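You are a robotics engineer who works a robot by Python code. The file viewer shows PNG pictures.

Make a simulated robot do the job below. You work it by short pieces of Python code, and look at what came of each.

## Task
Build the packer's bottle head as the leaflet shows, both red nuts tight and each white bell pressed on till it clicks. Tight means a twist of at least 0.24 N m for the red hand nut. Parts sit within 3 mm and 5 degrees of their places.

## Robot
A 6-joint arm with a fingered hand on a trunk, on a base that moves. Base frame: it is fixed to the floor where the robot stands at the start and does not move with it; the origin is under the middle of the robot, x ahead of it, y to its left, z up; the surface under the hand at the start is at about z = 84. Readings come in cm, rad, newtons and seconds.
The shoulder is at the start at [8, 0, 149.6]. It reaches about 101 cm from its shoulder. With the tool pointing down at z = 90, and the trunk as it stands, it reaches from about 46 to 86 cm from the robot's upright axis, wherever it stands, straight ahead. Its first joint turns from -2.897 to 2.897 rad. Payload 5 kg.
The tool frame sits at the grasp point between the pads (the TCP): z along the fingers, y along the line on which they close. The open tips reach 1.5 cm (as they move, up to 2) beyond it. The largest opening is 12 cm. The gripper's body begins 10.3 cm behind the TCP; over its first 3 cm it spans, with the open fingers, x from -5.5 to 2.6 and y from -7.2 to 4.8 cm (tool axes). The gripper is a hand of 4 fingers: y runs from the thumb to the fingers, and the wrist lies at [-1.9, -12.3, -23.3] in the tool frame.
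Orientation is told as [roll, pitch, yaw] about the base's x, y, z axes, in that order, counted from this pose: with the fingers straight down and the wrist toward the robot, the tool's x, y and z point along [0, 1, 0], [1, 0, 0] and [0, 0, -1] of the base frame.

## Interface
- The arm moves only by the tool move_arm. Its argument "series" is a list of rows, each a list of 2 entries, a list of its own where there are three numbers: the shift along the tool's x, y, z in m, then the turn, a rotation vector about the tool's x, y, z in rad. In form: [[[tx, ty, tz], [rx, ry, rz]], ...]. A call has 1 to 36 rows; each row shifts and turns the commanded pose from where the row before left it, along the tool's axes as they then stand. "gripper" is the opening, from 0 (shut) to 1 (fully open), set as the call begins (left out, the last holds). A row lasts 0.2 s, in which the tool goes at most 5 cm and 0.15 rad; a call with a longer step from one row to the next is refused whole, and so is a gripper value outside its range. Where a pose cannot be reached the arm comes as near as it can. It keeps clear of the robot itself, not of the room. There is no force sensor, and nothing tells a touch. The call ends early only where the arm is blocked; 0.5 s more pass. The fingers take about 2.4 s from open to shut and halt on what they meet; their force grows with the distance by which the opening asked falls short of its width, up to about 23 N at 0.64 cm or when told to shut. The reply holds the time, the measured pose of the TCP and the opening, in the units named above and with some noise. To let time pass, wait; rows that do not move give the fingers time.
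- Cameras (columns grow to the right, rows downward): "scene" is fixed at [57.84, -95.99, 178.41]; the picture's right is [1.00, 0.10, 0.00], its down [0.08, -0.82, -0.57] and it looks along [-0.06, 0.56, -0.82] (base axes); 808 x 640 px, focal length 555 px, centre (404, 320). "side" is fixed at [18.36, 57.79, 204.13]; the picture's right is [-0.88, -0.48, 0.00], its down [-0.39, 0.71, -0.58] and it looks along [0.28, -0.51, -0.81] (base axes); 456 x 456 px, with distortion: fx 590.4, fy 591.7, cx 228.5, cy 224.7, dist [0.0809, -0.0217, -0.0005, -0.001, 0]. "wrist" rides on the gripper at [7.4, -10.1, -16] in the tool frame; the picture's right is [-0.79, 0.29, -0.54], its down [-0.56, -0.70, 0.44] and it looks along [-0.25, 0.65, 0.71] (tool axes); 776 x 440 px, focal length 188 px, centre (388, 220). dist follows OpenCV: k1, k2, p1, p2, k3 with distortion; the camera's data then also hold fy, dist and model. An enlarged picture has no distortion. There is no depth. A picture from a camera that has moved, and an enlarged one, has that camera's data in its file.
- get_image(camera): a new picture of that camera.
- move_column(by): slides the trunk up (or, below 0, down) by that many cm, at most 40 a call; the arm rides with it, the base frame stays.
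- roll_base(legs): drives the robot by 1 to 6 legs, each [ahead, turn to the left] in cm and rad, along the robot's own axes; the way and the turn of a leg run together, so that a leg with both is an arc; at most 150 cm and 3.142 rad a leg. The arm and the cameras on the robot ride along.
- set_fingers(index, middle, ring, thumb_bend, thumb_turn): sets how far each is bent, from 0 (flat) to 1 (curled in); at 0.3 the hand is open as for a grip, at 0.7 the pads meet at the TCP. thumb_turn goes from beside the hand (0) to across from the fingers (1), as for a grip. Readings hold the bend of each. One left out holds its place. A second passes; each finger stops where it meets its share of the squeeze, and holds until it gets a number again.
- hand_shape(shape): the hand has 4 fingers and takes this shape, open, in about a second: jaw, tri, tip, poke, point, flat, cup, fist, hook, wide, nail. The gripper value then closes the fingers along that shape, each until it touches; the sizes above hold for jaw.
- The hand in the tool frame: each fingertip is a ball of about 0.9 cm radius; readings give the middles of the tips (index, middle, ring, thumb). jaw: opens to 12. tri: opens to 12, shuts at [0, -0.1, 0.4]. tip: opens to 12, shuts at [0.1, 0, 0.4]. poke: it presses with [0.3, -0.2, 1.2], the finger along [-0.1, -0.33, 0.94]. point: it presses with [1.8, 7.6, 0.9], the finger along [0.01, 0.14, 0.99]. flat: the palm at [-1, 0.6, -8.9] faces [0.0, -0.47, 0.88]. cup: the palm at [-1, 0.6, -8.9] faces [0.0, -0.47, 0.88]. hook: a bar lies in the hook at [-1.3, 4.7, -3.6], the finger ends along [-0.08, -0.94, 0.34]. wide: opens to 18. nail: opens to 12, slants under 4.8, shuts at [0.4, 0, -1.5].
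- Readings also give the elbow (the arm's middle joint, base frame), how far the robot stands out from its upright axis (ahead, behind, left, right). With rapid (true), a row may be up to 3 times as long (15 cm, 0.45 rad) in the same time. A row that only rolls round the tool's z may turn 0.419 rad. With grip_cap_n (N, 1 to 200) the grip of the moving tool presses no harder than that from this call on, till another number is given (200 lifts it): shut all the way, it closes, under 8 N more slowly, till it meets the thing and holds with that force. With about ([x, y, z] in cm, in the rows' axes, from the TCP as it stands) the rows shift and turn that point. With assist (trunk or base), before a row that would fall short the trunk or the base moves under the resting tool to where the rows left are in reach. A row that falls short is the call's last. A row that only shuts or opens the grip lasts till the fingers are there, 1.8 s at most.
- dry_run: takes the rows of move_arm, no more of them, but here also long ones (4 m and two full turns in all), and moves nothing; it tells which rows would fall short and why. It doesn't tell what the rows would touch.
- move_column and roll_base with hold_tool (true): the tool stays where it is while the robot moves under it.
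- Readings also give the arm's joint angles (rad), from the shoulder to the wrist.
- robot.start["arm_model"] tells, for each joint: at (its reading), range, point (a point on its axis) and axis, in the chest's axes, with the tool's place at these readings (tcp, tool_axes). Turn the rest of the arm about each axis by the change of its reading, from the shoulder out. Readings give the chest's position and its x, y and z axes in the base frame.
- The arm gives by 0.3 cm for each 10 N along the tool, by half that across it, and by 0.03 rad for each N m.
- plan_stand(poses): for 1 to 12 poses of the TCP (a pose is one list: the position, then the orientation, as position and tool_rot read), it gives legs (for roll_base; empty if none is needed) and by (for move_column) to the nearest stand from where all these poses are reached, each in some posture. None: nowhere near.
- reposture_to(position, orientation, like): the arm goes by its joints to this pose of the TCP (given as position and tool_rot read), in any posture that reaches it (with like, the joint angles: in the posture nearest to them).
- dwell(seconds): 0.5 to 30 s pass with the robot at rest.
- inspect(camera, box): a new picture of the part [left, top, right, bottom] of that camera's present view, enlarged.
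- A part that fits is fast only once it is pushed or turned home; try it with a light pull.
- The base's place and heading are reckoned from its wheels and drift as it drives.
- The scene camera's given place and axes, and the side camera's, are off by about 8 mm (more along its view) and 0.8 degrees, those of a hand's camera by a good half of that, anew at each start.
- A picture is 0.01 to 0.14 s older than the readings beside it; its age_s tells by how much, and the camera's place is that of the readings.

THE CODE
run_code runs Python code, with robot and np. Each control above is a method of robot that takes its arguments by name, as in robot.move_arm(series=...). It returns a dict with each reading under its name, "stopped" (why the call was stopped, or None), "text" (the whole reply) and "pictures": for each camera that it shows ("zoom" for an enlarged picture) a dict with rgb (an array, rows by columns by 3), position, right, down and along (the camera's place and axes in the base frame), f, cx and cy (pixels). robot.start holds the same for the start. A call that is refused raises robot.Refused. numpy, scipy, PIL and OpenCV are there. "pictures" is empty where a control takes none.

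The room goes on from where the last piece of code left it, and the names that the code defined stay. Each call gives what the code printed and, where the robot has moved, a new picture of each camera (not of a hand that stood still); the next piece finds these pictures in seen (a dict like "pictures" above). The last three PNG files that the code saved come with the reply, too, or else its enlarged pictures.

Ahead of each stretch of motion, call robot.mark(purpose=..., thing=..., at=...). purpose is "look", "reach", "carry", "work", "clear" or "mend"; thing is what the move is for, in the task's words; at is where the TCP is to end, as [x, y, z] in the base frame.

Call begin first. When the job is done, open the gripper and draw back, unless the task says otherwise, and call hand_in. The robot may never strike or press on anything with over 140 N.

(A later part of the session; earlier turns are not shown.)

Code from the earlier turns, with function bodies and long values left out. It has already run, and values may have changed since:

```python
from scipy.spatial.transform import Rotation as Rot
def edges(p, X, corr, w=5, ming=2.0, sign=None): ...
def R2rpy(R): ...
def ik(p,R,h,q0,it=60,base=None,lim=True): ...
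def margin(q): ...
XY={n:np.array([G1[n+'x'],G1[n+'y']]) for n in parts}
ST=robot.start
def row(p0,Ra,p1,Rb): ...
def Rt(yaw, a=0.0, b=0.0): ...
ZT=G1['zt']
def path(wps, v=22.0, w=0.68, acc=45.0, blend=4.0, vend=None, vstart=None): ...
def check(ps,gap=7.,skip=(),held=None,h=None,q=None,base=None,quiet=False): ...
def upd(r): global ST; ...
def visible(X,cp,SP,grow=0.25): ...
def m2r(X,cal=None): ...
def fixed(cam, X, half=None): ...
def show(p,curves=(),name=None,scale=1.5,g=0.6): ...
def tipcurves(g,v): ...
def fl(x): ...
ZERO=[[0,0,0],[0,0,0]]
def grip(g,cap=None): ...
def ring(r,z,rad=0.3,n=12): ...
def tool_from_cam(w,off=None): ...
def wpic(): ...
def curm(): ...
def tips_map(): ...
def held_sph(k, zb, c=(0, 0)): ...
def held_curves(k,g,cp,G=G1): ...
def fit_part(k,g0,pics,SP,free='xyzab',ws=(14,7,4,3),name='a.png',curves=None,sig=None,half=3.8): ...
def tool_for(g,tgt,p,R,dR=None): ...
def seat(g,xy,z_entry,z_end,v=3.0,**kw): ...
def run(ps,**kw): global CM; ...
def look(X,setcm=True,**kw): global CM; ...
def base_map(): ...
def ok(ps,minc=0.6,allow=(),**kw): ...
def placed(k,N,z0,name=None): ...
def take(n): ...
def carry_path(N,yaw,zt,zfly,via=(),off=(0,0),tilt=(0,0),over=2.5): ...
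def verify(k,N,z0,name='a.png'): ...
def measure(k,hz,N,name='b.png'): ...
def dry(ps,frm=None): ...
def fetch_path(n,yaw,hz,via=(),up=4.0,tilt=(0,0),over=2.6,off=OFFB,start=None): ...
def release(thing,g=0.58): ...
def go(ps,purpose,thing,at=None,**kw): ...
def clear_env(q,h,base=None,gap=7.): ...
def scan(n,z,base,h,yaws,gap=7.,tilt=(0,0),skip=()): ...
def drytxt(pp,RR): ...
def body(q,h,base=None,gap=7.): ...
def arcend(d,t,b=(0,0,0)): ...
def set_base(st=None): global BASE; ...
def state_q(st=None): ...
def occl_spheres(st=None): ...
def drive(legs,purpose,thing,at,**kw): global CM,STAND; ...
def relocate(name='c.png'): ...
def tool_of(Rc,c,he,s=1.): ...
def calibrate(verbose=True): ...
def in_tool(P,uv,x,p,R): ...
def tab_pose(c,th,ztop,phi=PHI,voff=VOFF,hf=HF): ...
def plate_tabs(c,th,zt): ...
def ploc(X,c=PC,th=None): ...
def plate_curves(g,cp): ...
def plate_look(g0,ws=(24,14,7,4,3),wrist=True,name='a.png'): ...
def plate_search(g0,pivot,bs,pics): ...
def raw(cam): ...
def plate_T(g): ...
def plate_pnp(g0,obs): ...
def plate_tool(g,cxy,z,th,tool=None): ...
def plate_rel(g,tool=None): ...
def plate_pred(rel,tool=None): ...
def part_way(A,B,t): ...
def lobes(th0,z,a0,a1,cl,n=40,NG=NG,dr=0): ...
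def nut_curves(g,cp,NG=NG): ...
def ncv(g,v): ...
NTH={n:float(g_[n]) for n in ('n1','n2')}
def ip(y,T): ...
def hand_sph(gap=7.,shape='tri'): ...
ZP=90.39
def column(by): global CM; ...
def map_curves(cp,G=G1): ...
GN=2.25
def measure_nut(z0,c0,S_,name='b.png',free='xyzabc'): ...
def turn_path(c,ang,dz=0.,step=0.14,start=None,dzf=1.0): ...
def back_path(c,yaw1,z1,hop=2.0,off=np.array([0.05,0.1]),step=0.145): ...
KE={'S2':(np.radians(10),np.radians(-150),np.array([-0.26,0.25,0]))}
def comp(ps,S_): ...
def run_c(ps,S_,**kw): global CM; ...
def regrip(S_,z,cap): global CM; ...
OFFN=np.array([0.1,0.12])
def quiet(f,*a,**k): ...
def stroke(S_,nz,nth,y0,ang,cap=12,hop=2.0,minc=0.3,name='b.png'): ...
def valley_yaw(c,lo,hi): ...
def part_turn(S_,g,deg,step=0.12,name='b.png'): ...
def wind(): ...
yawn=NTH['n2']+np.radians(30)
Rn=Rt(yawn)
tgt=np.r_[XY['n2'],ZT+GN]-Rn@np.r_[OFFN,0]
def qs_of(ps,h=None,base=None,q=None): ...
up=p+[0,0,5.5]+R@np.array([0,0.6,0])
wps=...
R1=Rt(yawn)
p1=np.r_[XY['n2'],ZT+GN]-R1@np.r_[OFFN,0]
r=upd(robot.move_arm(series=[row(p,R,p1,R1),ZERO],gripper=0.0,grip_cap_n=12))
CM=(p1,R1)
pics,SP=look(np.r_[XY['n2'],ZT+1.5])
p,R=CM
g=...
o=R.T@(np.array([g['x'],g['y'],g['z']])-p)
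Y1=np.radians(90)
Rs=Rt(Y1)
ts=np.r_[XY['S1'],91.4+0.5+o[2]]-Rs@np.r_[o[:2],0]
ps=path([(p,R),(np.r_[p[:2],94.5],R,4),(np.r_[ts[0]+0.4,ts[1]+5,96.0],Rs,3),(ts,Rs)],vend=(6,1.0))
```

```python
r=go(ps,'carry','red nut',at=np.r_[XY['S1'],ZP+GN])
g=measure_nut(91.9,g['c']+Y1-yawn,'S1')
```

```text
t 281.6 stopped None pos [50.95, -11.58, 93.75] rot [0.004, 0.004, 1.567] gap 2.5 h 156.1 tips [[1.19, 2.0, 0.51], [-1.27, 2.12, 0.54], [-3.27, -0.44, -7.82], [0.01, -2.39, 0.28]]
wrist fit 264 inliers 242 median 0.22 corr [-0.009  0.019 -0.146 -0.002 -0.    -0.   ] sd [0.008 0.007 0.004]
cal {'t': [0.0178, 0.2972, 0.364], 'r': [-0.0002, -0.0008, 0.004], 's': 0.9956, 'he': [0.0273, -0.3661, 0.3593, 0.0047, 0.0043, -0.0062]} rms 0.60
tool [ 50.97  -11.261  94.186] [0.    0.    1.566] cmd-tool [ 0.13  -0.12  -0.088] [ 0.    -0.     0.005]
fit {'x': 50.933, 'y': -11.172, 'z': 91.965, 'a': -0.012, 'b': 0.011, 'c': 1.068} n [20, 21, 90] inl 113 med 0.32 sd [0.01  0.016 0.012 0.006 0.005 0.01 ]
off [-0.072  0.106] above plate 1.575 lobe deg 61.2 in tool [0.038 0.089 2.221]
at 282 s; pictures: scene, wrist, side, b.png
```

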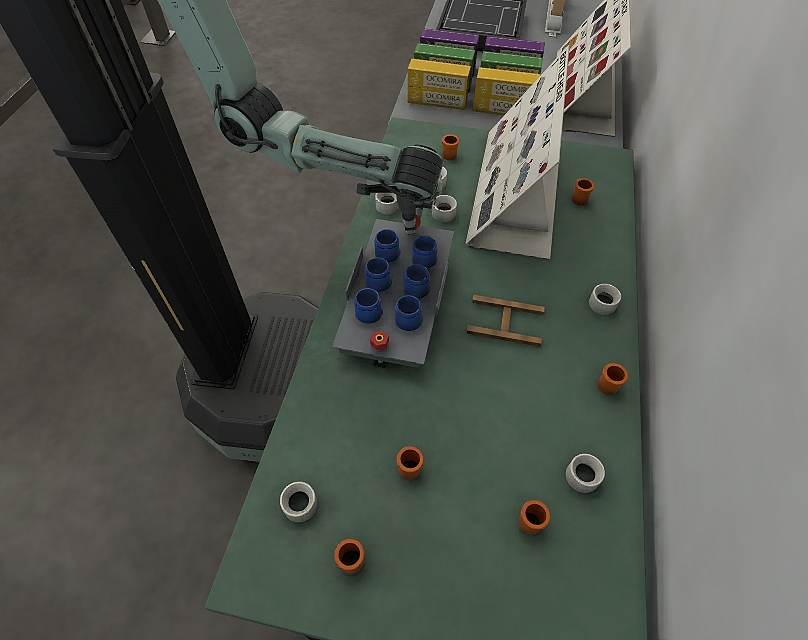

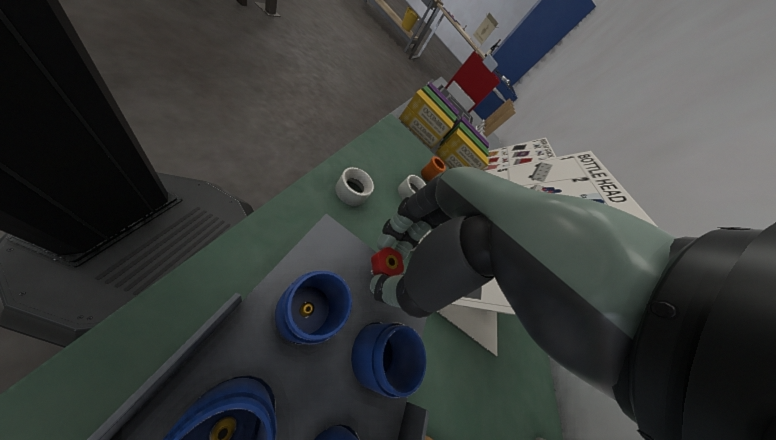

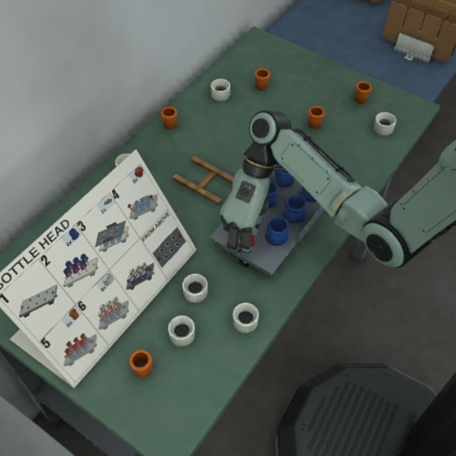

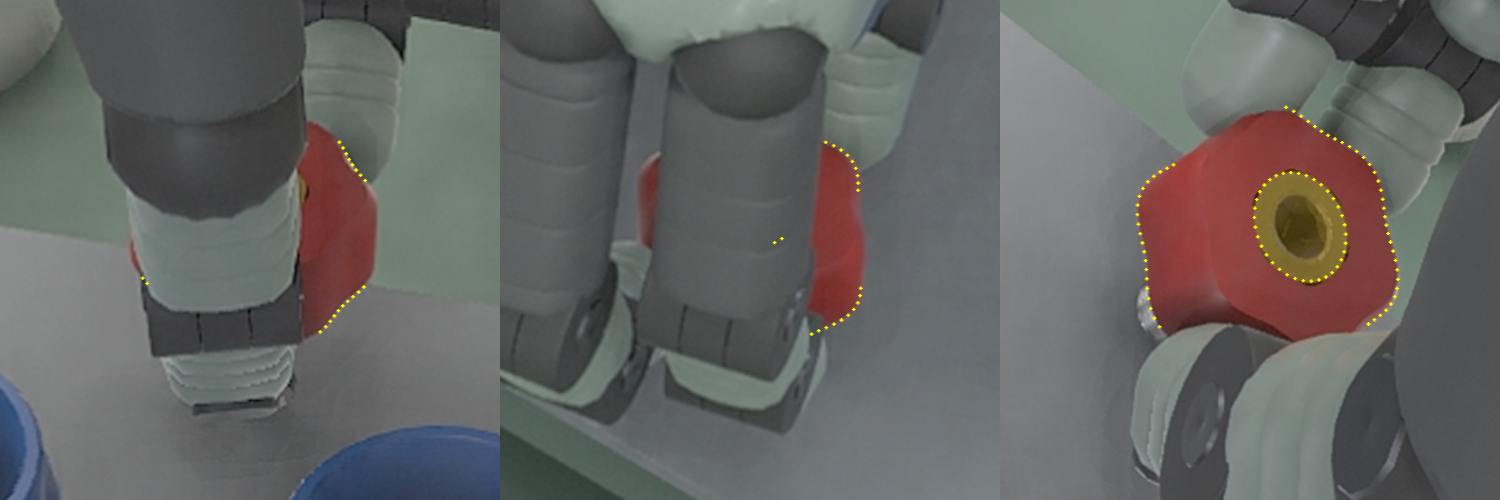

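```python
gg=dict(g); gg['a']*=0.5; gg['b']*=0.5
r=seat(gg,XY['S1'],91.52,ZP+0.42)
g=measure_nut(ZP+0.45,g['c'],'S1')
```

```text
t 282.7 stopped None pos [51.03, -11.63, 92.64] rot [0.003, -0.004, 1.566] gap 2.42 h 156.2 tips [[1.19, 2.0, 0.51], [-1.27, 2.12, 0.54], [-3.27, -0.44, -7.82], [0.01, -2.48, 0.34]]
wrist fit 265 inliers 238 median 0.22 corr [-0.175  0.101 -0.025  0.001 -0.    -0.001] sd [0.007 0.006 0.004]
cal {'t': [0.0116, 0.2904, 0.3645], 'r': [-0.0003, -0.0008, 0.0041], 's': 0.9954, 'he': [0.0218, -0.3657, 0.3545, 0.0048, 0.0042, -0.0063]} rms 0.61
tool [ 51.041 -11.379  93.076] [ 0.001 -0.007  1.566] cmd-tool [-0.011 -0.001 -0.046] [-0.002 -0.006 -0.001]
fit {'x': 51.009, 'y': -11.314, 'z': 90.861, 'a': -0.011, 'b': 0.002, 'c': 1.06} n [20, 19, 88] inl 110 med 0.29 sd [0.01  0.013 0.01  0.005 0.005 0.009]
off [ 0.004 -0.036] above plate 0.471 lobe deg 60.7 in tool [0.031 0.049 2.215]
at 283 s; pictures: scene, wrist, side, b.png
```

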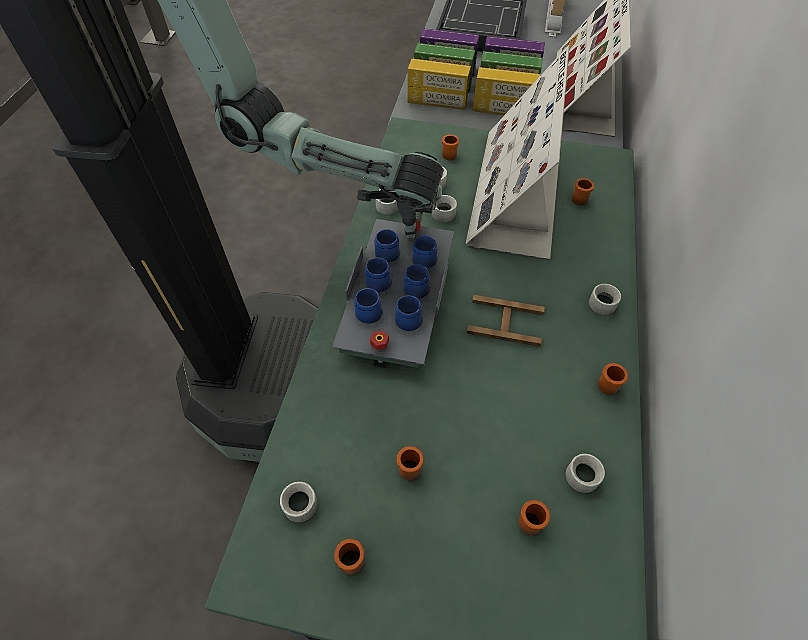

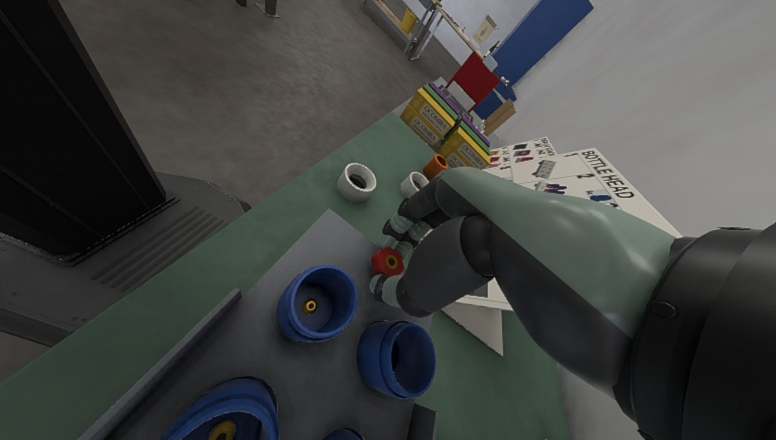

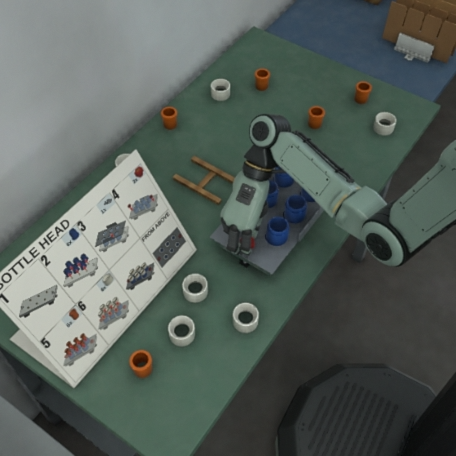

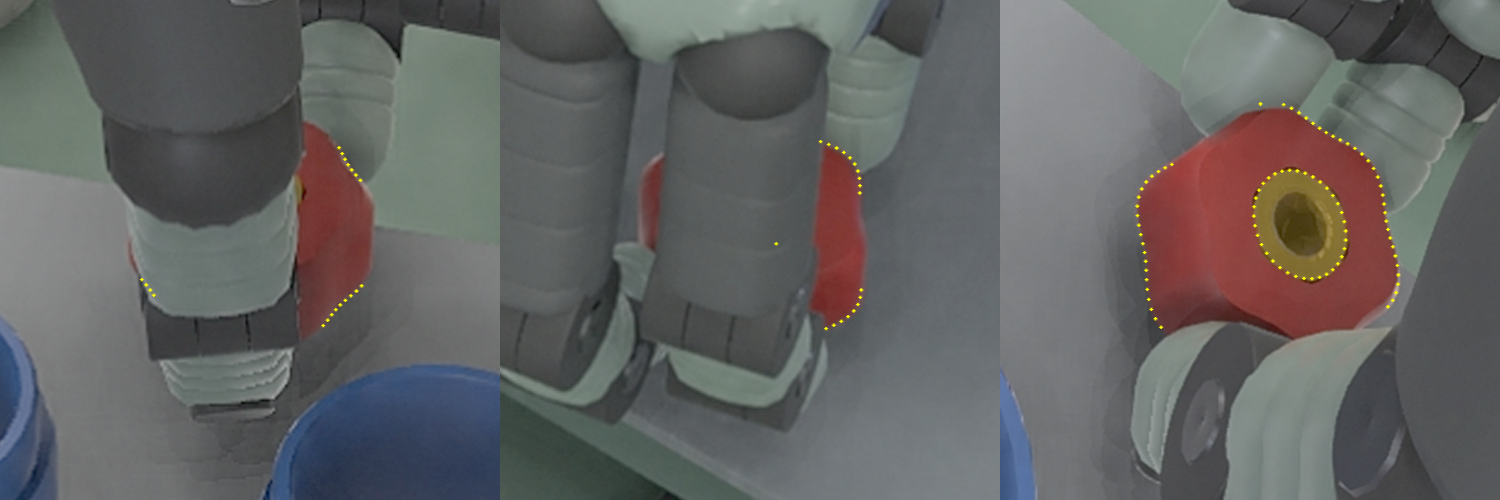

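```python
for h in (156.2,150,145,140,135,130):
    q,_=state_q(); out=[]
    for yy in range(90,200,10):
        q,e=ik(np.r_[XY['S1'],ZP+GN+0.3+1.0],Rt(np.radians(yy)),h,q)
        arm,hand=body(q,h,None,4.1); c=clear_env(q,h,None,4.1)
        out.append('%d:%s m%.2f L%.0f'%(yy,'X' if e>0.02 else '',margin(q),c[0]))
    q,_=state_q()
    for yy in range(90,-30,-10): 
        q,e=ik(np.r_[XY['S1'],ZP+GN+0.3],Rt(np.radians(yy)),h,q)
    print(h,' | '.join(out),'  at -20:',np.round(q,2),'%.2f'%margin(q))
for yy in (-15,-20,-25,-30):
    print(yy); check([(np.r_[XY['S1'],ZP+GN]-Rt(np.radians(yy))@np.r_[OFFN,0],Rt(np.radians(yy)))],gap=4.1,skip=('S1',),q=q,h=130)
```

```text
156.2 90: m0.11 L13 | 100: m0.04 L13 | 110:X m0.00 L13 | 120:X m0.00 L12 | 130:X m0.00 L10 | 140:X m0.00 L9 | 150:X m0.00 L8 | 160:X m0.00 L7 | 170:X m0.00 L6 | 180:X m0.00 L6 | 190:X m0.00 L7   at -20: [ 0.04 -0.26  1.96 -0.2  -1.08  0.33] 0.61
150 90:X m0.00 L12 | 100:X m0.00 L10 | 110:X m0.00 L9 | 120:X m0.00 L8 | 130:X m0.00 L6 | 140:X m0.00 L5 | 150:X m0.00 L4 | 160:X m0.00 L4 | 170:X m0.00 L3 | 180:X m0.00 L4 | 190:X m0.00 L4   at -20: [ 0.04 -0.25  2.13 -0.18 -1.26  0.3 ] 0.44
145 90:X m0.00 L9 | 100:X m0.00 L8 | 110:X m0.00 L6 | 120:X m0.00 L5 | 130:X m0.00 L4 | 140:X m0.00 L2 | 150:X m0.00 L1 | 160:X m0.00 L1 | 170:X m0.00 L1 | 180:X m0.00 L2 | 190:X m0.00 L3   at -20: [ 0.04 -0.21  2.25 -0.18 -1.42  0.27] 0.32
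140 90:X m0.00 L8 | 100:X m0.00 L6 | 110:X m0.00 L5 | 120:X m0.00 L4 | 130:X m0.00 L2 | 140:X m0.00 L1 | 150:X m0.00 L0 | 160:X m0.00 L-0 | 170:X m0.00 L1 | 180:X m0.00 L6 | 190:X m0.00 L22   at -20: [ 0.04 -0.15  2.36 -0.18 -1.58  0.24] 0.21
135 90:X m0.00 L7 | 100:X m0.00 L6 | 110:X m0.00 L5 | 120:X m0.00 L4 | 130:X m0.00 L3 | 140:X m0.00 L2 | 150:X m0.00 L2 | 160:X m0.00 L1 | 170:X m0.00 L3 | 180:X m0.00 L6 | 190:X m0.00 L9   at -20: [ 0.04 -0.06  2.45 -0.18 -1.76  0.2 ] 0.12
130 90:X m0.00 L7 | 100:X m0.00 L7 | 110:X m0.00 L6 | 120:X m0.00 L5 | 130:X m0.00 L4 | 140:X m0.00 L3 | 150:X m0.00 L2 | 160:X m0.00 L2 | 170:X m0.00 L4 | 180:X m0.00 L7 | 190:X m0.00 L10   at -20: [ 0.04  0.05  2.53 -0.19 -1.95  0.17] 0.04
-15
rows 0 ik err 0.00 margin 0.04 dq 0.00 q [ 0.09  0.04  2.53 -0.11 -1.93  0.1 ] [('neckN2', (0.8, 0)), ('plate', (0.8, 0)), ('bN2', (1.3, 0)), ('base', (1.7, 0)), ('neckN1', (2.1, 0))]
-20
rows 0 ik err 0.00 margin 0.04 dq 0.00 q [ 0.05  0.04  2.53 -0.19 -1.94  0.17] [('plate', (0.8, 0)), ('neckN2', (0.9, 0)), ('bN2', (1.0, 0)), ('base', (1.7, 0)), ('neckN1', (2.0, 0))]
-25
rows 0 ik err 0.00 margin 0.05 dq 0.00 q [ 0.01  0.05  2.52 -0.27 -1.95  0.24] [('bN2', (0.6, 0)), ('neckN2', (0.6, 0)), ('plate', (0.8, 0)), ('base', (1.7, 0)), ('neckN1', (1.9, 0))]
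-30
rows 0 ik err 0.00 margin 0.04 dq 0.00 q [-0.03  0.05  2.51 -0.34 -1.97  0.31] [('bN2', (0.2, 0)), ('neckN2', (0.2, 0)), ('plate', (0.8, 0)), ('base', (1.7, 0)), ('neckN1', (1.9, 0))]
at 283 s; pictures: none, as the robot has not moved
```

```python
KE['S1']=(np.radians(94),np.radians(-26),np.zeros(3))
ang=np.radians(-26)-R2rpy(CM[1])[2]
ps=turn_path(XY['S1'],ang,-0.16,step=0.145,dzf=0.6); ok(ps,gap=2.9,skip=('S1',),minc=0.3); assert dry(ps)
robot.mark(purpose='work',thing='red nut',at=fl(m2r(ps[-1][0])))
r=run_c(ps,'S1'); cm=CM
g=measure_nut(ZP+0.42,g['c']+ang,'S1'); print(cm[0]-CM[0])
```

```text
rows 15 ik err 0.00 margin 0.14 dq 0.24 q [-0.01 -0.26  1.94 -0.3  -1.1   0.51] [('neckN1', (0.6, 5)), ('bN1', (0.7, 5)), ('neckN2', (0.7, 15)), ('bN2', (0.8, 15)), ('plate', (1.1, 15))]
dry: every row is in reach
t 286.1 stopped None pos [51.09, -11.41, 92.7] rot [0.005, -0.016, -0.451] gap 2.42 h 156.2 tips [[1.18, 1.88, 0.51], [-1.03, 2.16, 0.49], [-3.27, -0.44, -7.82], [-0.03, -2.43, 0.29]]
wrist fit 318 inliers 260 median 0.23 corr [ 0.035 -0.08  -0.047  0.    -0.     0.001] sd [0.006 0.007 0.003]
cal {'t': [0.014, 0.2916, 0.3671], 'r': [-0.0003, -0.0008, 0.004], 's': 0.9954, 'he': [0.0216, -0.3664, 0.3549, 0.0047, 0.0043, -0.0062]} rms 0.61
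tool [ 50.895 -11.317  92.982] [ 0.002 -0.018 -0.448] cmd-tool [ 0.003  0.05  -0.066] [ 0.003  0.011 -0.006]
fit {'x': 50.967, 'y': -11.259, 'z': 90.851, 'a': 0.009, 'b': 0.01, 'c': -0.902} n [21, 47, 91] inl 146 med 0.27 sd [0.01  0.01  0.006 0.004 0.005 0.007]
off [-0.038  0.019] above plate 0.461 lobe deg -51.7 in tool [0.079 0.001 2.132]
[ 0.003  0.05  -0.066]
at 286 s; pictures: scene, wrist, side, b.png
```

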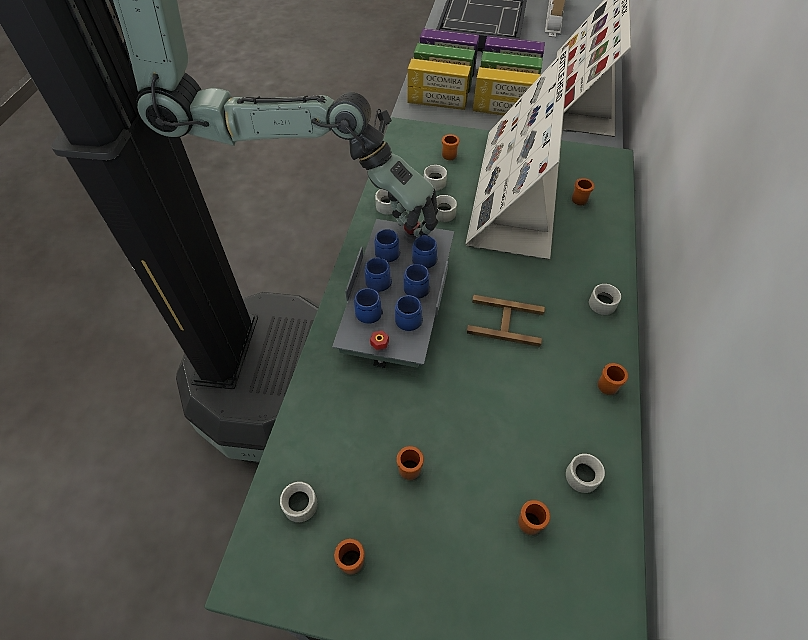

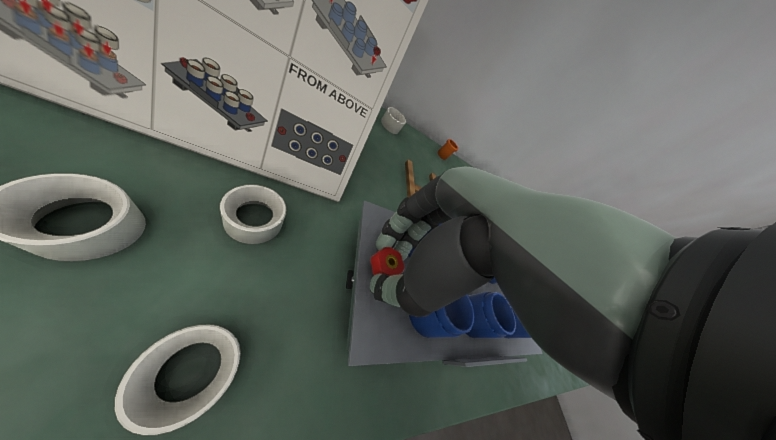

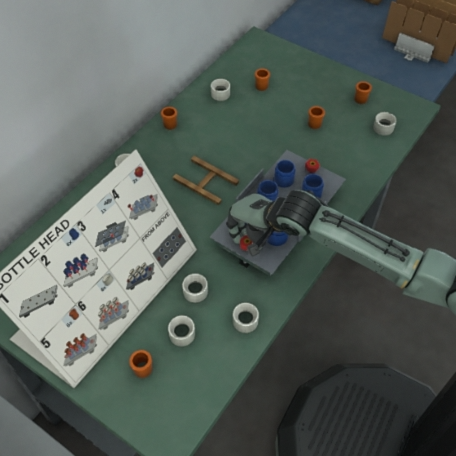

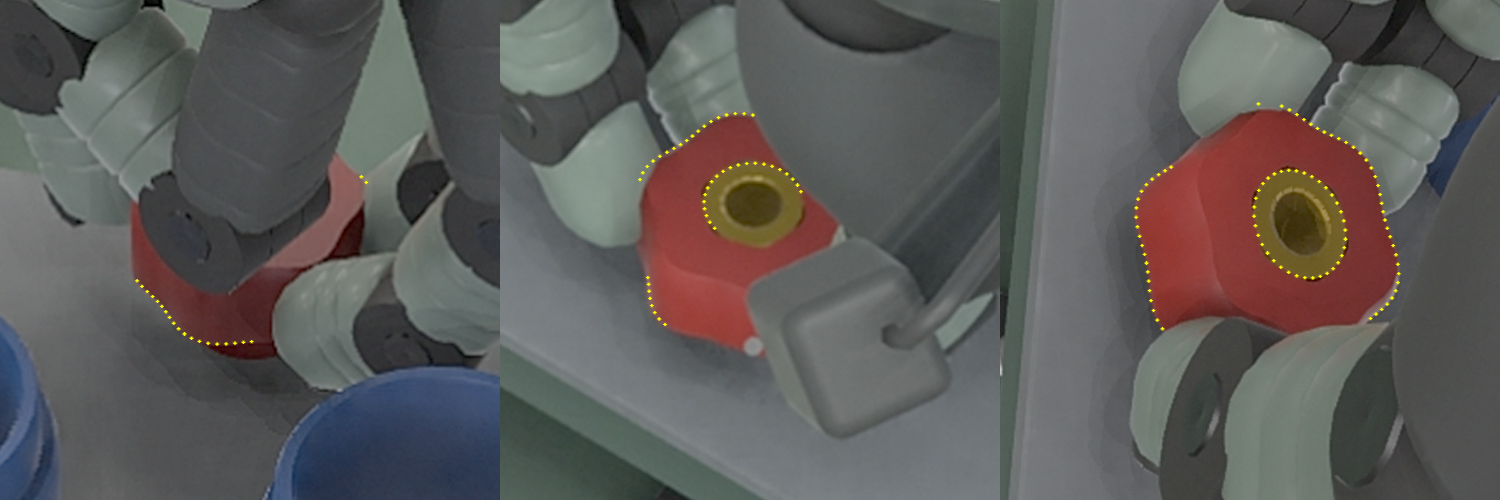

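```python
nz=g['z']
for hop in (1.5,2.0):
  for y0 in (94,96,98):
    ps=back_path(XY['S1'],np.radians(y0),nz+GN,hop=hop,off=OFFN); print(hop,y0,end=' '); check(ps,gap=4.1,skip=('S1',))
ps=back_path(XY['S1'],np.radians(95),nz+GN,hop=2.0,off=OFFN); assert dry(ps)
robot.mark(purpose='work',thing='red nut',at=fl(m2r(CM[0])))
g=stroke('S1',nz,g['c'],np.radians(95),np.radians(-121),minc=0.25)
```

```text
1.5 94 rows 18 ik err 0.00 margin 0.10 dq 0.23 q [ 0.35  0.18  1.47  0.62 -1.9  -1.87] [('neckN1', (0.5, 11)), ('bN2', (0.6, 0)), ('neckN2', (0.6, 18)), ('bN1', (0.9, 11)), ('plate', (1.1, 0))]
1.5 96 rows 18 ik err 0.00 margin 0.09 dq 0.23 q [ 0.35  0.19  1.46  0.61 -1.91 -1.9 ] [('neckN1', (0.5, 11)), ('neckN2', (0.5, 18)), ('bN2', (0.6, 18)), ('bN1', (0.9, 11)), ('plate', (1.1, 0))]
1.5 98 rows 18 ik err 0.00 margin 0.07 dq 0.24 q [ 0.34  0.2   1.45  0.6  -1.93 -1.93] [('neckN2', (0.4, 18)), ('neckN1', (0.5, 11)), ('bN2', (0.5, 18)), ('bN1', (0.9, 11)), ('plate', (1.1, 0))]
2.0 94 rows 18 ik err 0.00 margin 0.10 dq 0.23 q [ 0.35  0.18  1.47  0.62 -1.9  -1.87] [('bN2', (0.6, 0)), ('neckN2', (0.6, 18)), ('neckN1', (0.8, 11)), ('plate', (1.1, 0)), ('bN1', (1.1, 11))]
2.0 96 rows 18 ik err 0.00 margin 0.08 dq 0.23 q [ 0.35  0.19  1.46  0.61 -1.91 -1.9 ] [('neckN2', (0.5, 18)), ('bN2', (0.6, 18)), ('neckN1', (0.8, 11)), ('plate', (1.1, 0)), ('bN1', (1.1, 11))]
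2.0 98 rows 18 ik err 0.00 margin 0.07 dq 0.24 q [ 0.34  0.2   1.45  0.6  -1.93 -1.93] [('neckN2', (0.4, 18)), ('bN2', (0.5, 18)), ('neckN1', (0.8, 11)), ('plate', (1.1, 0)), ('bN1', (1.1, 10))]
dry: every row is in reach
t 297.1 above 0.419 lag deg 2.1 off [-0.04  0.01] cmd-tool [-0.026  0.198  0.161] yaw -26.3 gap 2.43 [[1.28, 1.99, 0.44], [-1.07, 1.91, 0.52], [-3.35, -0.5, -7.69], [-0.02, -2.47, 0.31]]
at 297 s; pictures: scene, wrist, side, b.png
```

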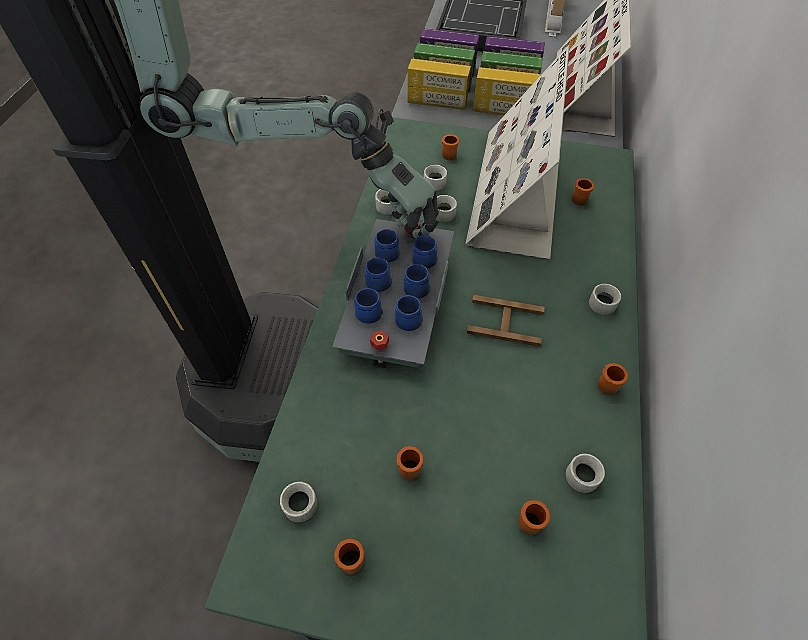

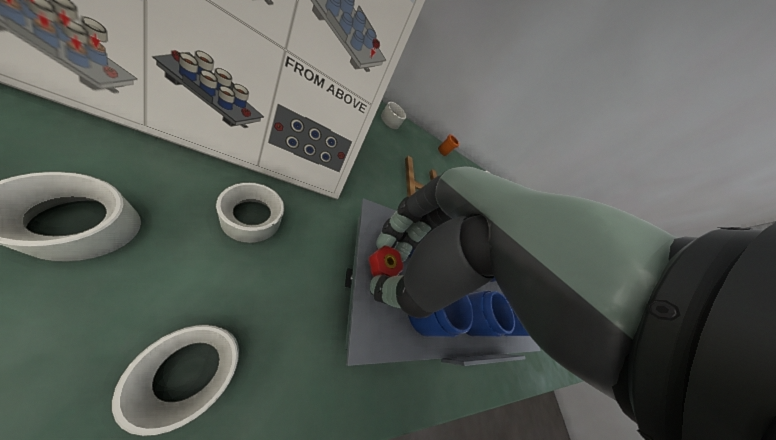

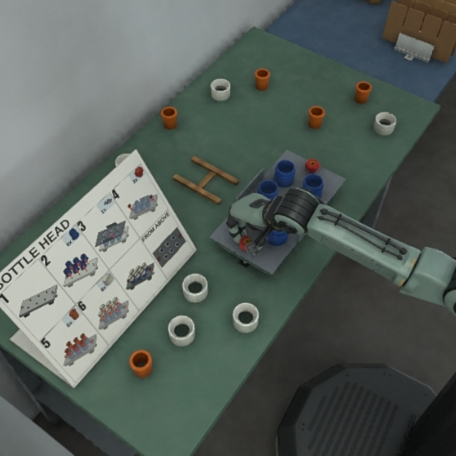

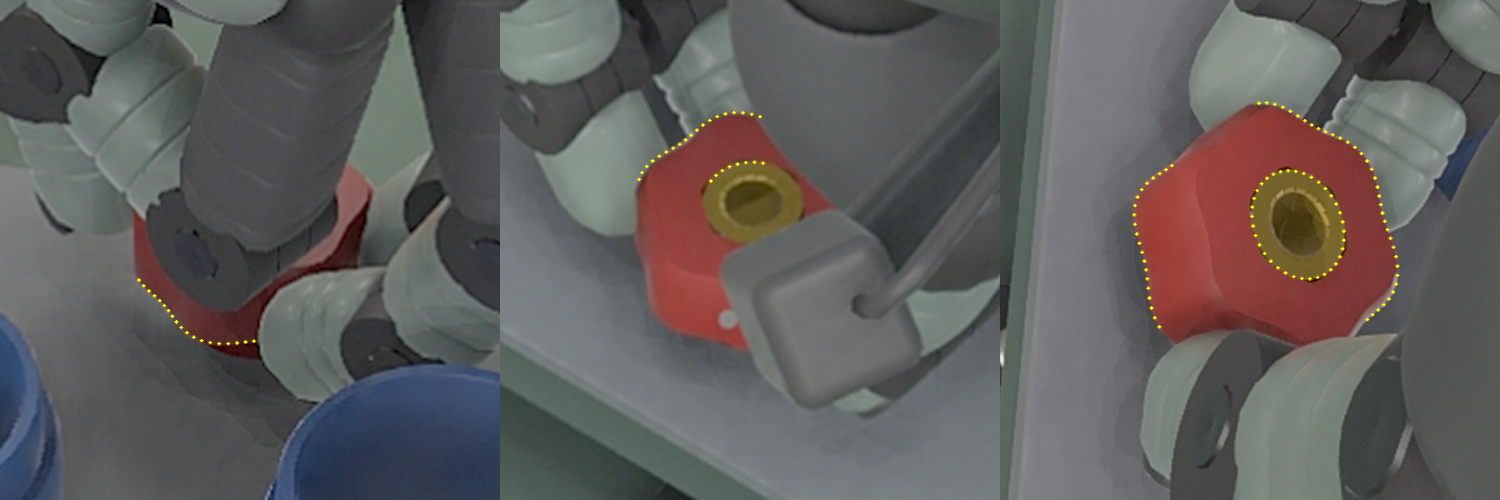

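```python
robot.mark(purpose='work',thing='red nut',at=fl(m2r(np.r_[CM[0][:2],ZP+GN])))
for k in range(5):
    nz=g['z']; c0=g['c']
    g=stroke('S1',nz,c0,np.radians(96),np.radians(-123),minc=0.25)
    print('   valley',np.degrees(valley_yaw(g['c'],65,125)))
    assert abs(g['z']-(nz-0.042))<0.05 and abs(np.degrees(g['c']-c0)+123)<10
```

```text
t 308.0 above 0.383 lag deg 0.5 off [-0.03  0.03] cmd-tool [-0.107  0.237 -0.043] yaw -26.9 gap 2.33 [[1.11, 1.9, 0.51], [-1.22, 1.77, 0.5], [-3.38, -0.45, -7.84], [-0.11, -2.56, 0.32]]
   valley 96.92927613981185
t 318.7 above 0.338 lag deg 3.7 off [-0.03  0.04] cmd-tool [-0.223  0.267 -0.129] yaw -27.1 gap 2.05 [[1.19, 1.68, 0.52], [-1.16, 1.66, 0.43], [-3.25, -0.45, -7.9], [-0.42, -2.57, 0.28]]
   valley 97.66563182951852
t 329.8 above 0.187 lag deg -3.8 off [0.35 0.85] cmd-tool [-0.5   -0.302 -0.24 ] yaw -27.2 gap 1.82 [[1.23, 1.11, 0.47], [-1.08, 2.01, 0.71], [-3.32, -0.42, -7.68], [0.04, -2.55, 0.28]]
   valley 90.83664388968657
Traceback (most recent call last):
  File "code98", line 6, in <module>
    assert abs(g['z']-(nz-0.042))<0.05 and abs(np.degrees(g['c']-c0)+123)<10
           ^^^^^^^^^^^^^^^^^^^^^^^^^^^^^^^^^^^^^^^^^^^^^^^^^^^^^^^^^^^^^^^^^
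AssertionError
at 330 s; pictures: scene, wrist, side, b.png
```

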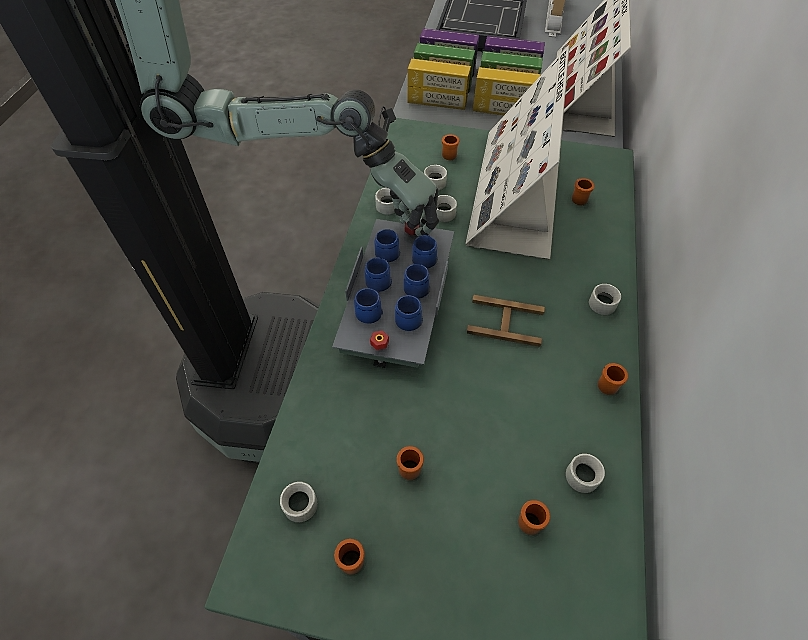

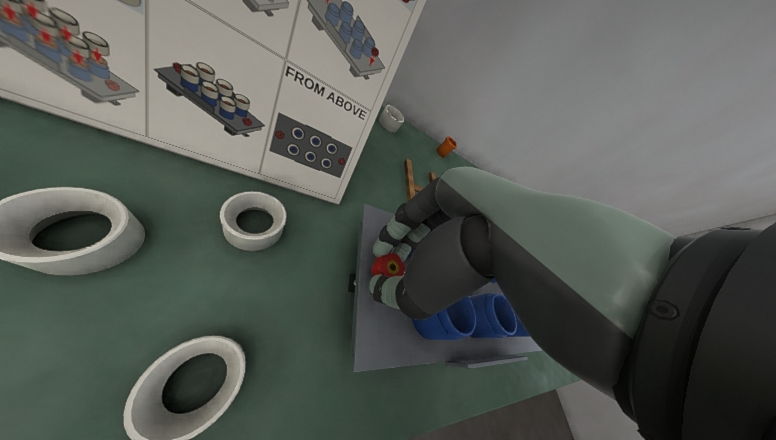

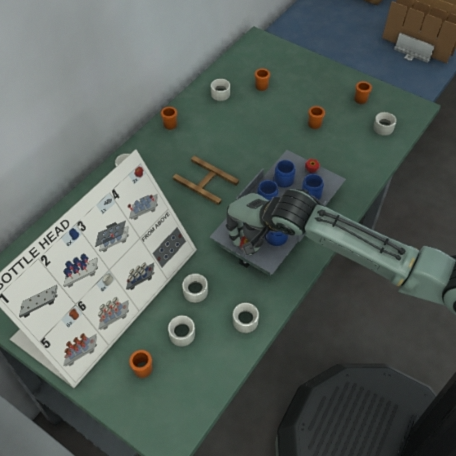

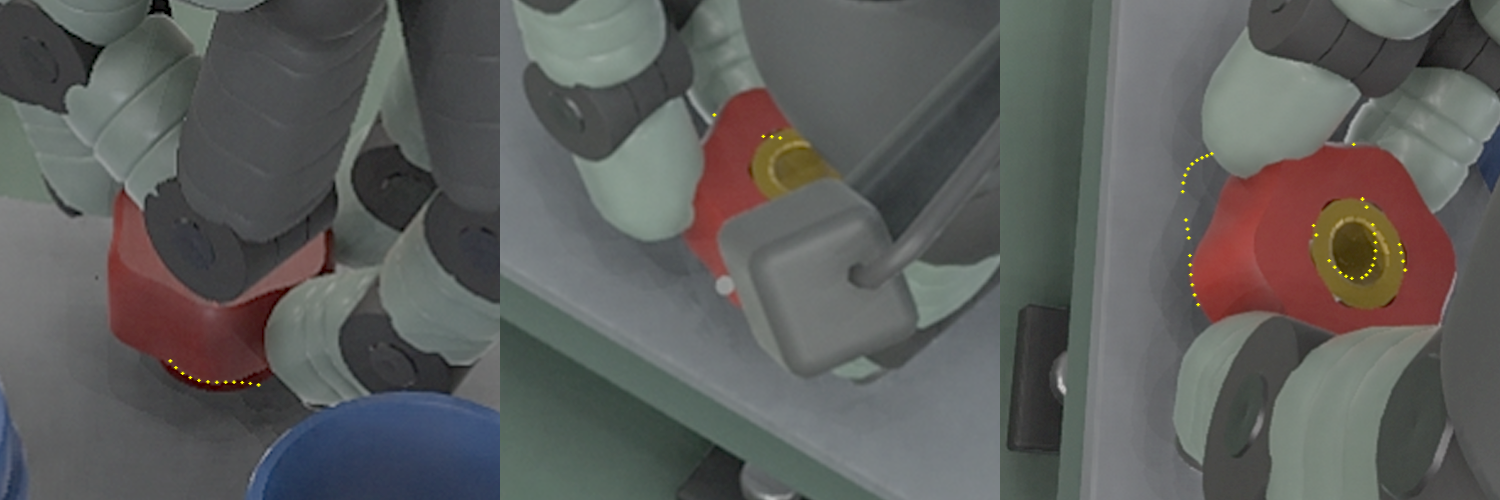

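```python
cm=CM; r=grip(0.345)
def nut_state(S_,z,c,span=30,name='b.png'):
    p=CM[0]; pics,SP=quiet(look,np.r_[XY[S_],ZP+1.5])
    sc=[]; cand=np.radians(np.arange(-span,span+1,4))
    for d in cand:
        gg=dict(x=XY[S_][0]-0.02,y=XY[S_][1],z=z,a=0,b=0,c=c+d)
        sc.append(sum(visible(X,P['position'],SP,0.1)[edges(P,X,None,1.5*P['f']/np.linalg.norm(P['position']-p)/35,ming=3)[0]].sum() for P in pics for X in nut_curves(gg,P['position'])[1:]))
    gg['c']=c+cand[np.argmax(sc)]
    g2=quiet(fit_part,'n',gg,pics,SP,name=name,curves=nut_curves,half=3,free='xyzabc',ws=(6,4,3)); p,R=CM
    print('above %.3f'%(g2['z']-ZP),'dc %.1f'%np.degrees(g2['c']-c),'off',np.round([g2['x']-XY[S_][0],g2['y']-XY[S_][1]],2),'stud in tool',R.T@(np.r_[XY[S_],g2['z']]-p),'rpy',R2rpy(R))
    return g2
g=nut_state('S1',ZP+0.295,c0+np.radians(-123))
print('spring',CM[0]-cm[0],Rot.from_matrix(CM[1]@cm[1].T).as_rotvec())
```

```text
t 331.5 stopped None pos [50.96, -10.59, 92.66] rot [0.003, 0.01, -0.476] gap 4.38 h 156.21 tips [[1.1, 2.99, 0.49], [-1.23, 2.99, 0.42], [-3.34, -0.86, -6.49], [-0.02, -3.27, 0.36]]
above 0.300 dc -33.2 off [-0.02  0.01] stud in tool [-0.539  0.564  2.299] rpy [ 0.     0.006 -0.475]
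spring [-0.59   0.463 -0.163] [ 0.006  0.014 -0.001]
at 331 s; pictures: scene, wrist, side, b.png
```

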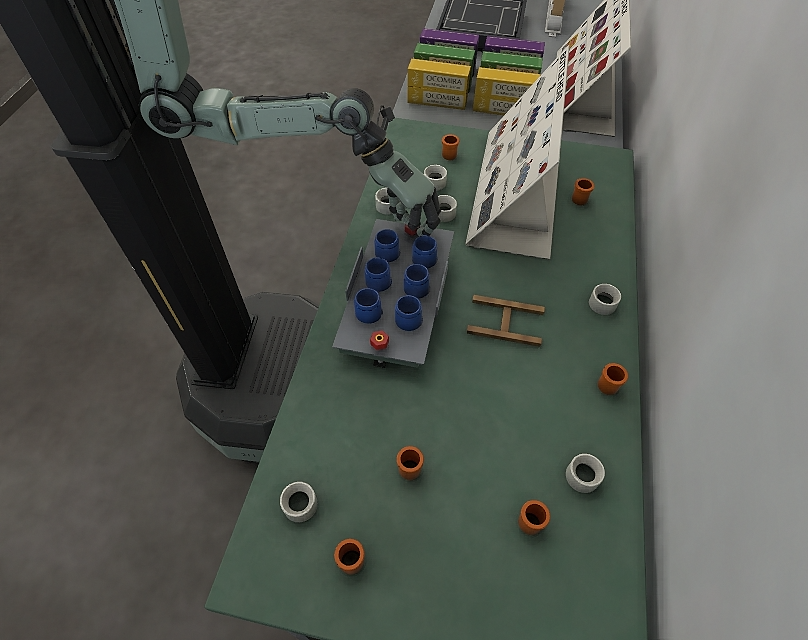

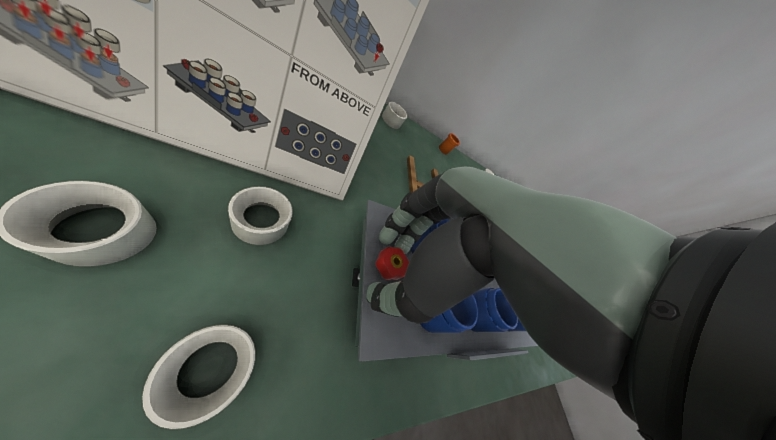

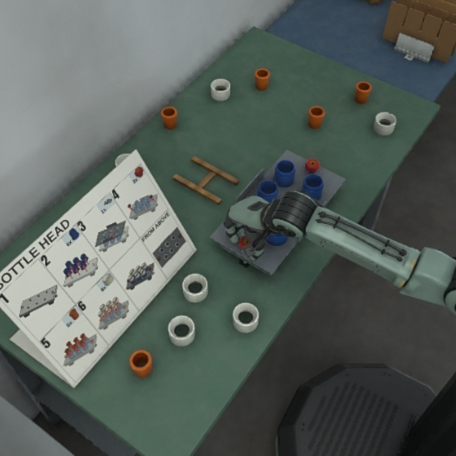

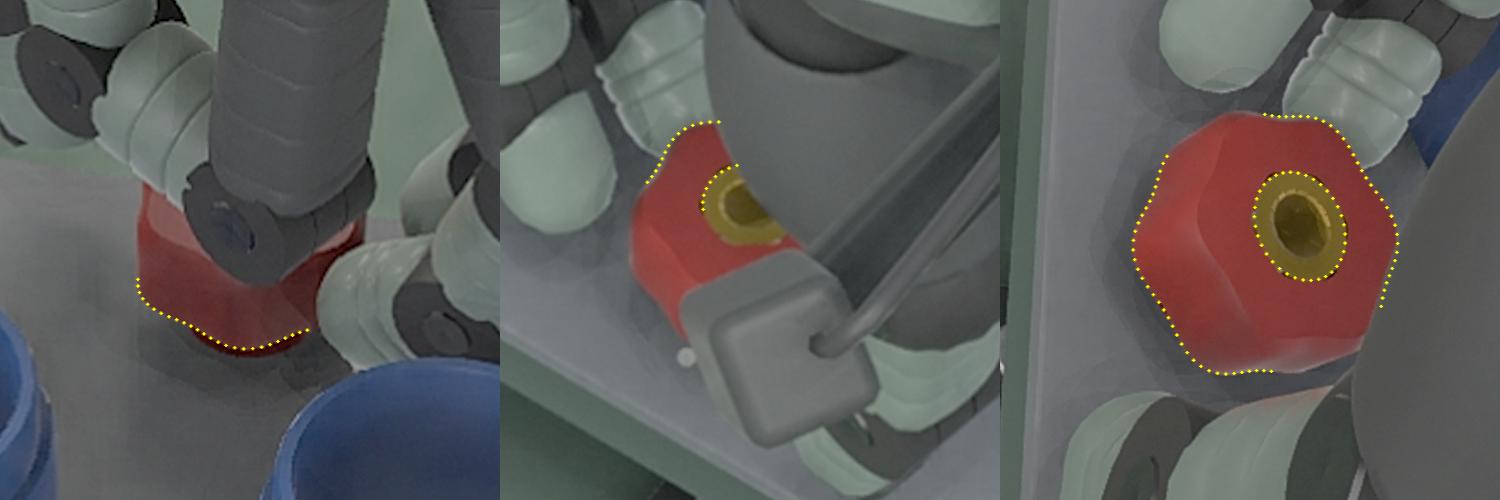

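```python
def stroke2(S_,g,y0,y1,cap=12,hop=2.0,learn=False):
    nz=g['z']; 
    ps=back_path(XY[S_],y0,max(nz,ZP-0.05)+GN-0.05,hop=hop,off=OFFN); ang=y1-y0; dz=min(0.125*abs(ang)/2/np.pi,max(nz-ZP+0.03,0))
    quiet(ok,ps,gap=4.1,skip=(S_,),minc=0.25); quiet(run_c,ps,S_)
    if learn:
        cm=CM; quiet(look,np.r_[XY[S_],ZP+1.5],cams_=()); print('  at start: cmd-tool',cm[0]-CM[0],R2rpy(CM[1]))
    quiet(regrip,S_,max(nz,ZP-0.05)+GN-0.05,cap)
    ang=y1-R2rpy(CM[1])[2]
    r=quiet(run_c,turn_path(XY[S_],ang,-dz,step=0.145),S_); cm=CM; tips=r['fingertips']
    quiet(grip,0.345)
    g2=nut_state(S_,nz-dz,g['c']+ang); print('  t',ST['t'],'at end: cmd-tool',cm[0]-CM[0],'valley %.0f'%np.degrees(valley_yaw(g2['c'],65,125)),tips)
    return g2
print(np.degrees(valley_yaw(g['c'],65,125)))
robot.mark(purpose='work',thing='red nut',at=fl(m2r(np.r_[XY['S1'],ZP+GN])))
g=stroke2('S1',g,np.radians(96),np.radians(-26),learn=True)
```

```text
121.44962308884341
  at start: cmd-tool [-0.315 -0.093  0.018] [-0.007 -0.005  1.68 ]
above 0.260 dc -2.2 off [-0.02  0.02] stud in tool [0.313 0.257 2.138] rpy [-0.008 -0.    -0.453]
  t 341.7 at end: cmd-tool [0.21  0.115 0.057] valley 117 [[1.14, 2.24, 0.51], [-1.17, 2.25, 0.51], [-3.37, -0.52, -7.8], [0.17, -2.24, 0.34]]
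at 342 s; pictures: scene, wrist, side, b.png
```

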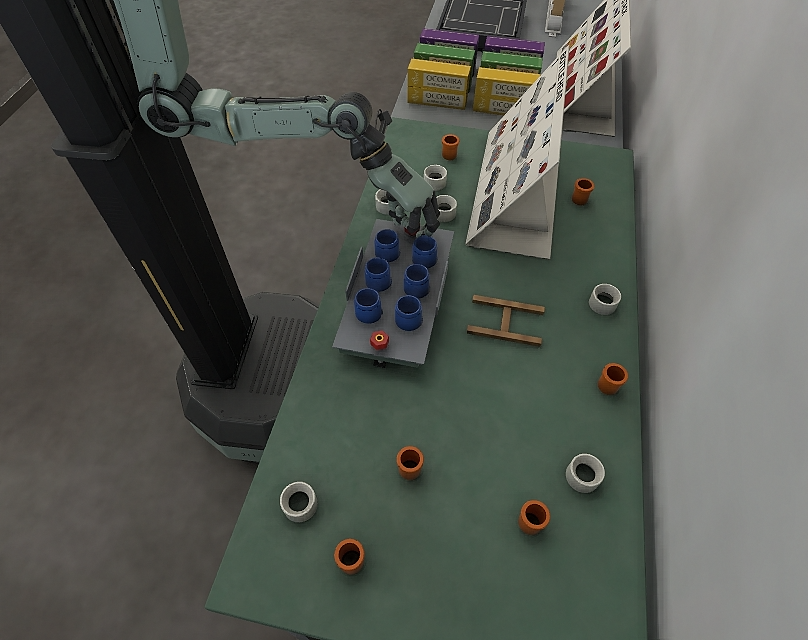

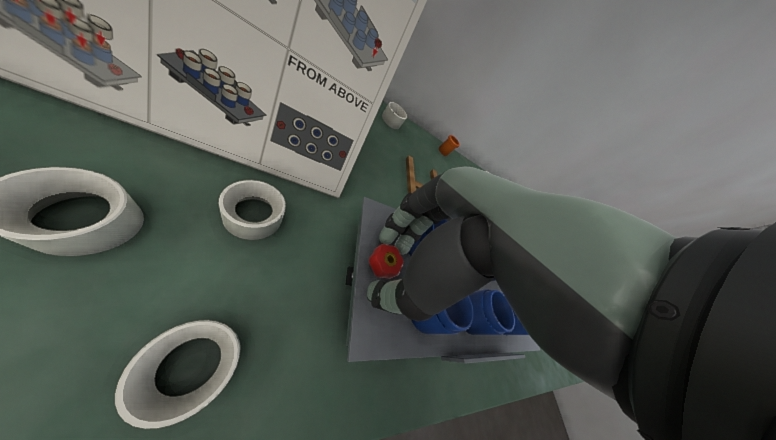

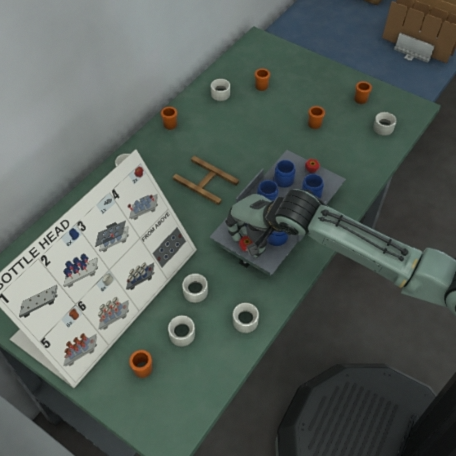

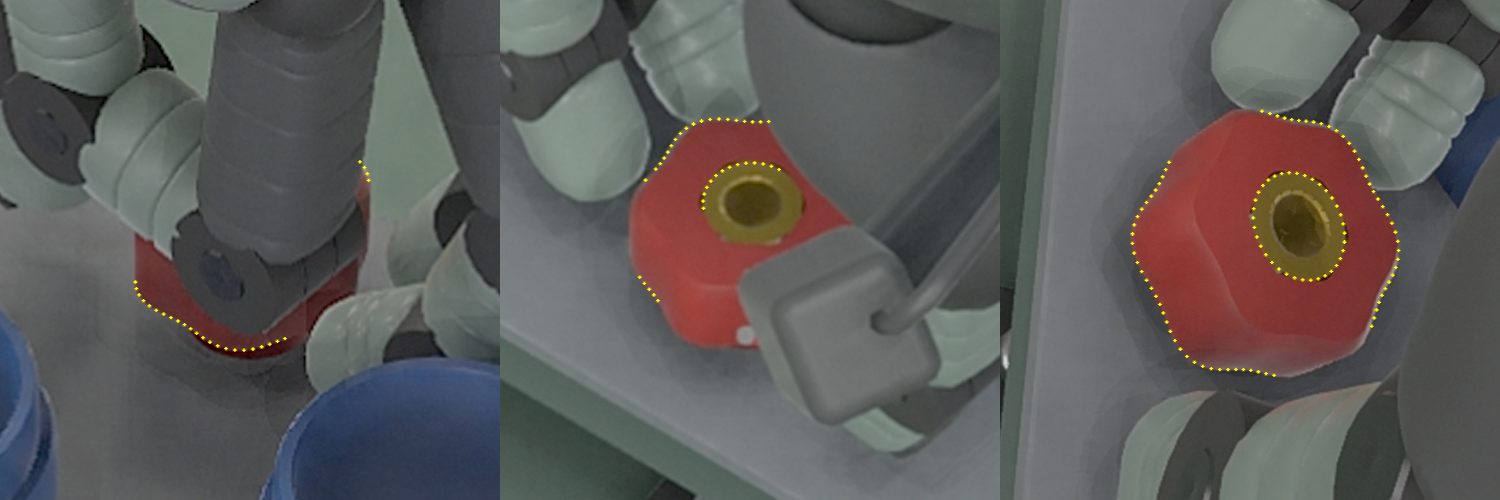

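```python
KE['S1']=(np.radians(96),np.radians(-26),np.array([-0.26,-0.10,-0.02]))
for k in range(4):
    nz=g['z']
    g=stroke2('S1',g,np.radians(96),np.radians(-26))
    assert abs(g['z']-(nz-0.042))<0.04
```

```text
above 0.219 dc -3.0 off [-0.03  0.02] stud in tool [0.126 0.142 2.16 ] rpy [ 0.001 -0.    -0.455]
  t 352.4 at end: cmd-tool [0.032 0.015 0.04 ] valley 112 [[1.23, 2.13, 0.46], [-1.16, 2.18, 0.57], [-3.32, -0.5, -7.78], [0.1, -2.12, 0.43]]
above 0.177 dc 1.6 off [-0.02  0.01] stud in tool [-0.01   0.104  2.272] rpy [ 0.002  0.    -0.454]
  t 363.0 at end: cmd-tool [-0.061 -0.087 -0.073] valley 112 [[1.23, 1.94, 0.39], [-1.17, 2.03, 0.43], [-3.25, -0.5, -7.76], [-0.08, -2.38, 0.33]]
above 0.135 dc 0.4 off [-0.02  0.01] stud in tool [0.06  0.051 2.194] rpy [-0.     0.002 -0.453]
  t 373.7 at end: cmd-tool [-0.083 -0.004  0.005] valley 110 [[1.1, 2.09, 0.52], [-1.24, 2.08, 0.57], [-3.29, -0.46, -7.84], [-0.02, -2.23, 0.32]]
above 0.096 dc 1.8 off [-0.03  0.02] stud in tool [0.152 0.091 2.181] rpy [-0.002  0.    -0.45 ]
  t 384.5 at end: cmd-tool [-0.006  0.057  0.015] valley 110 [[1.13, 2.0, 0.39], [-1.13, 2.19, 0.35], [-3.36, -0.48, -7.76], [0.03, -2.16, 0.34]]
at 385 s; pictures: scene, wrist, side, b.png
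```

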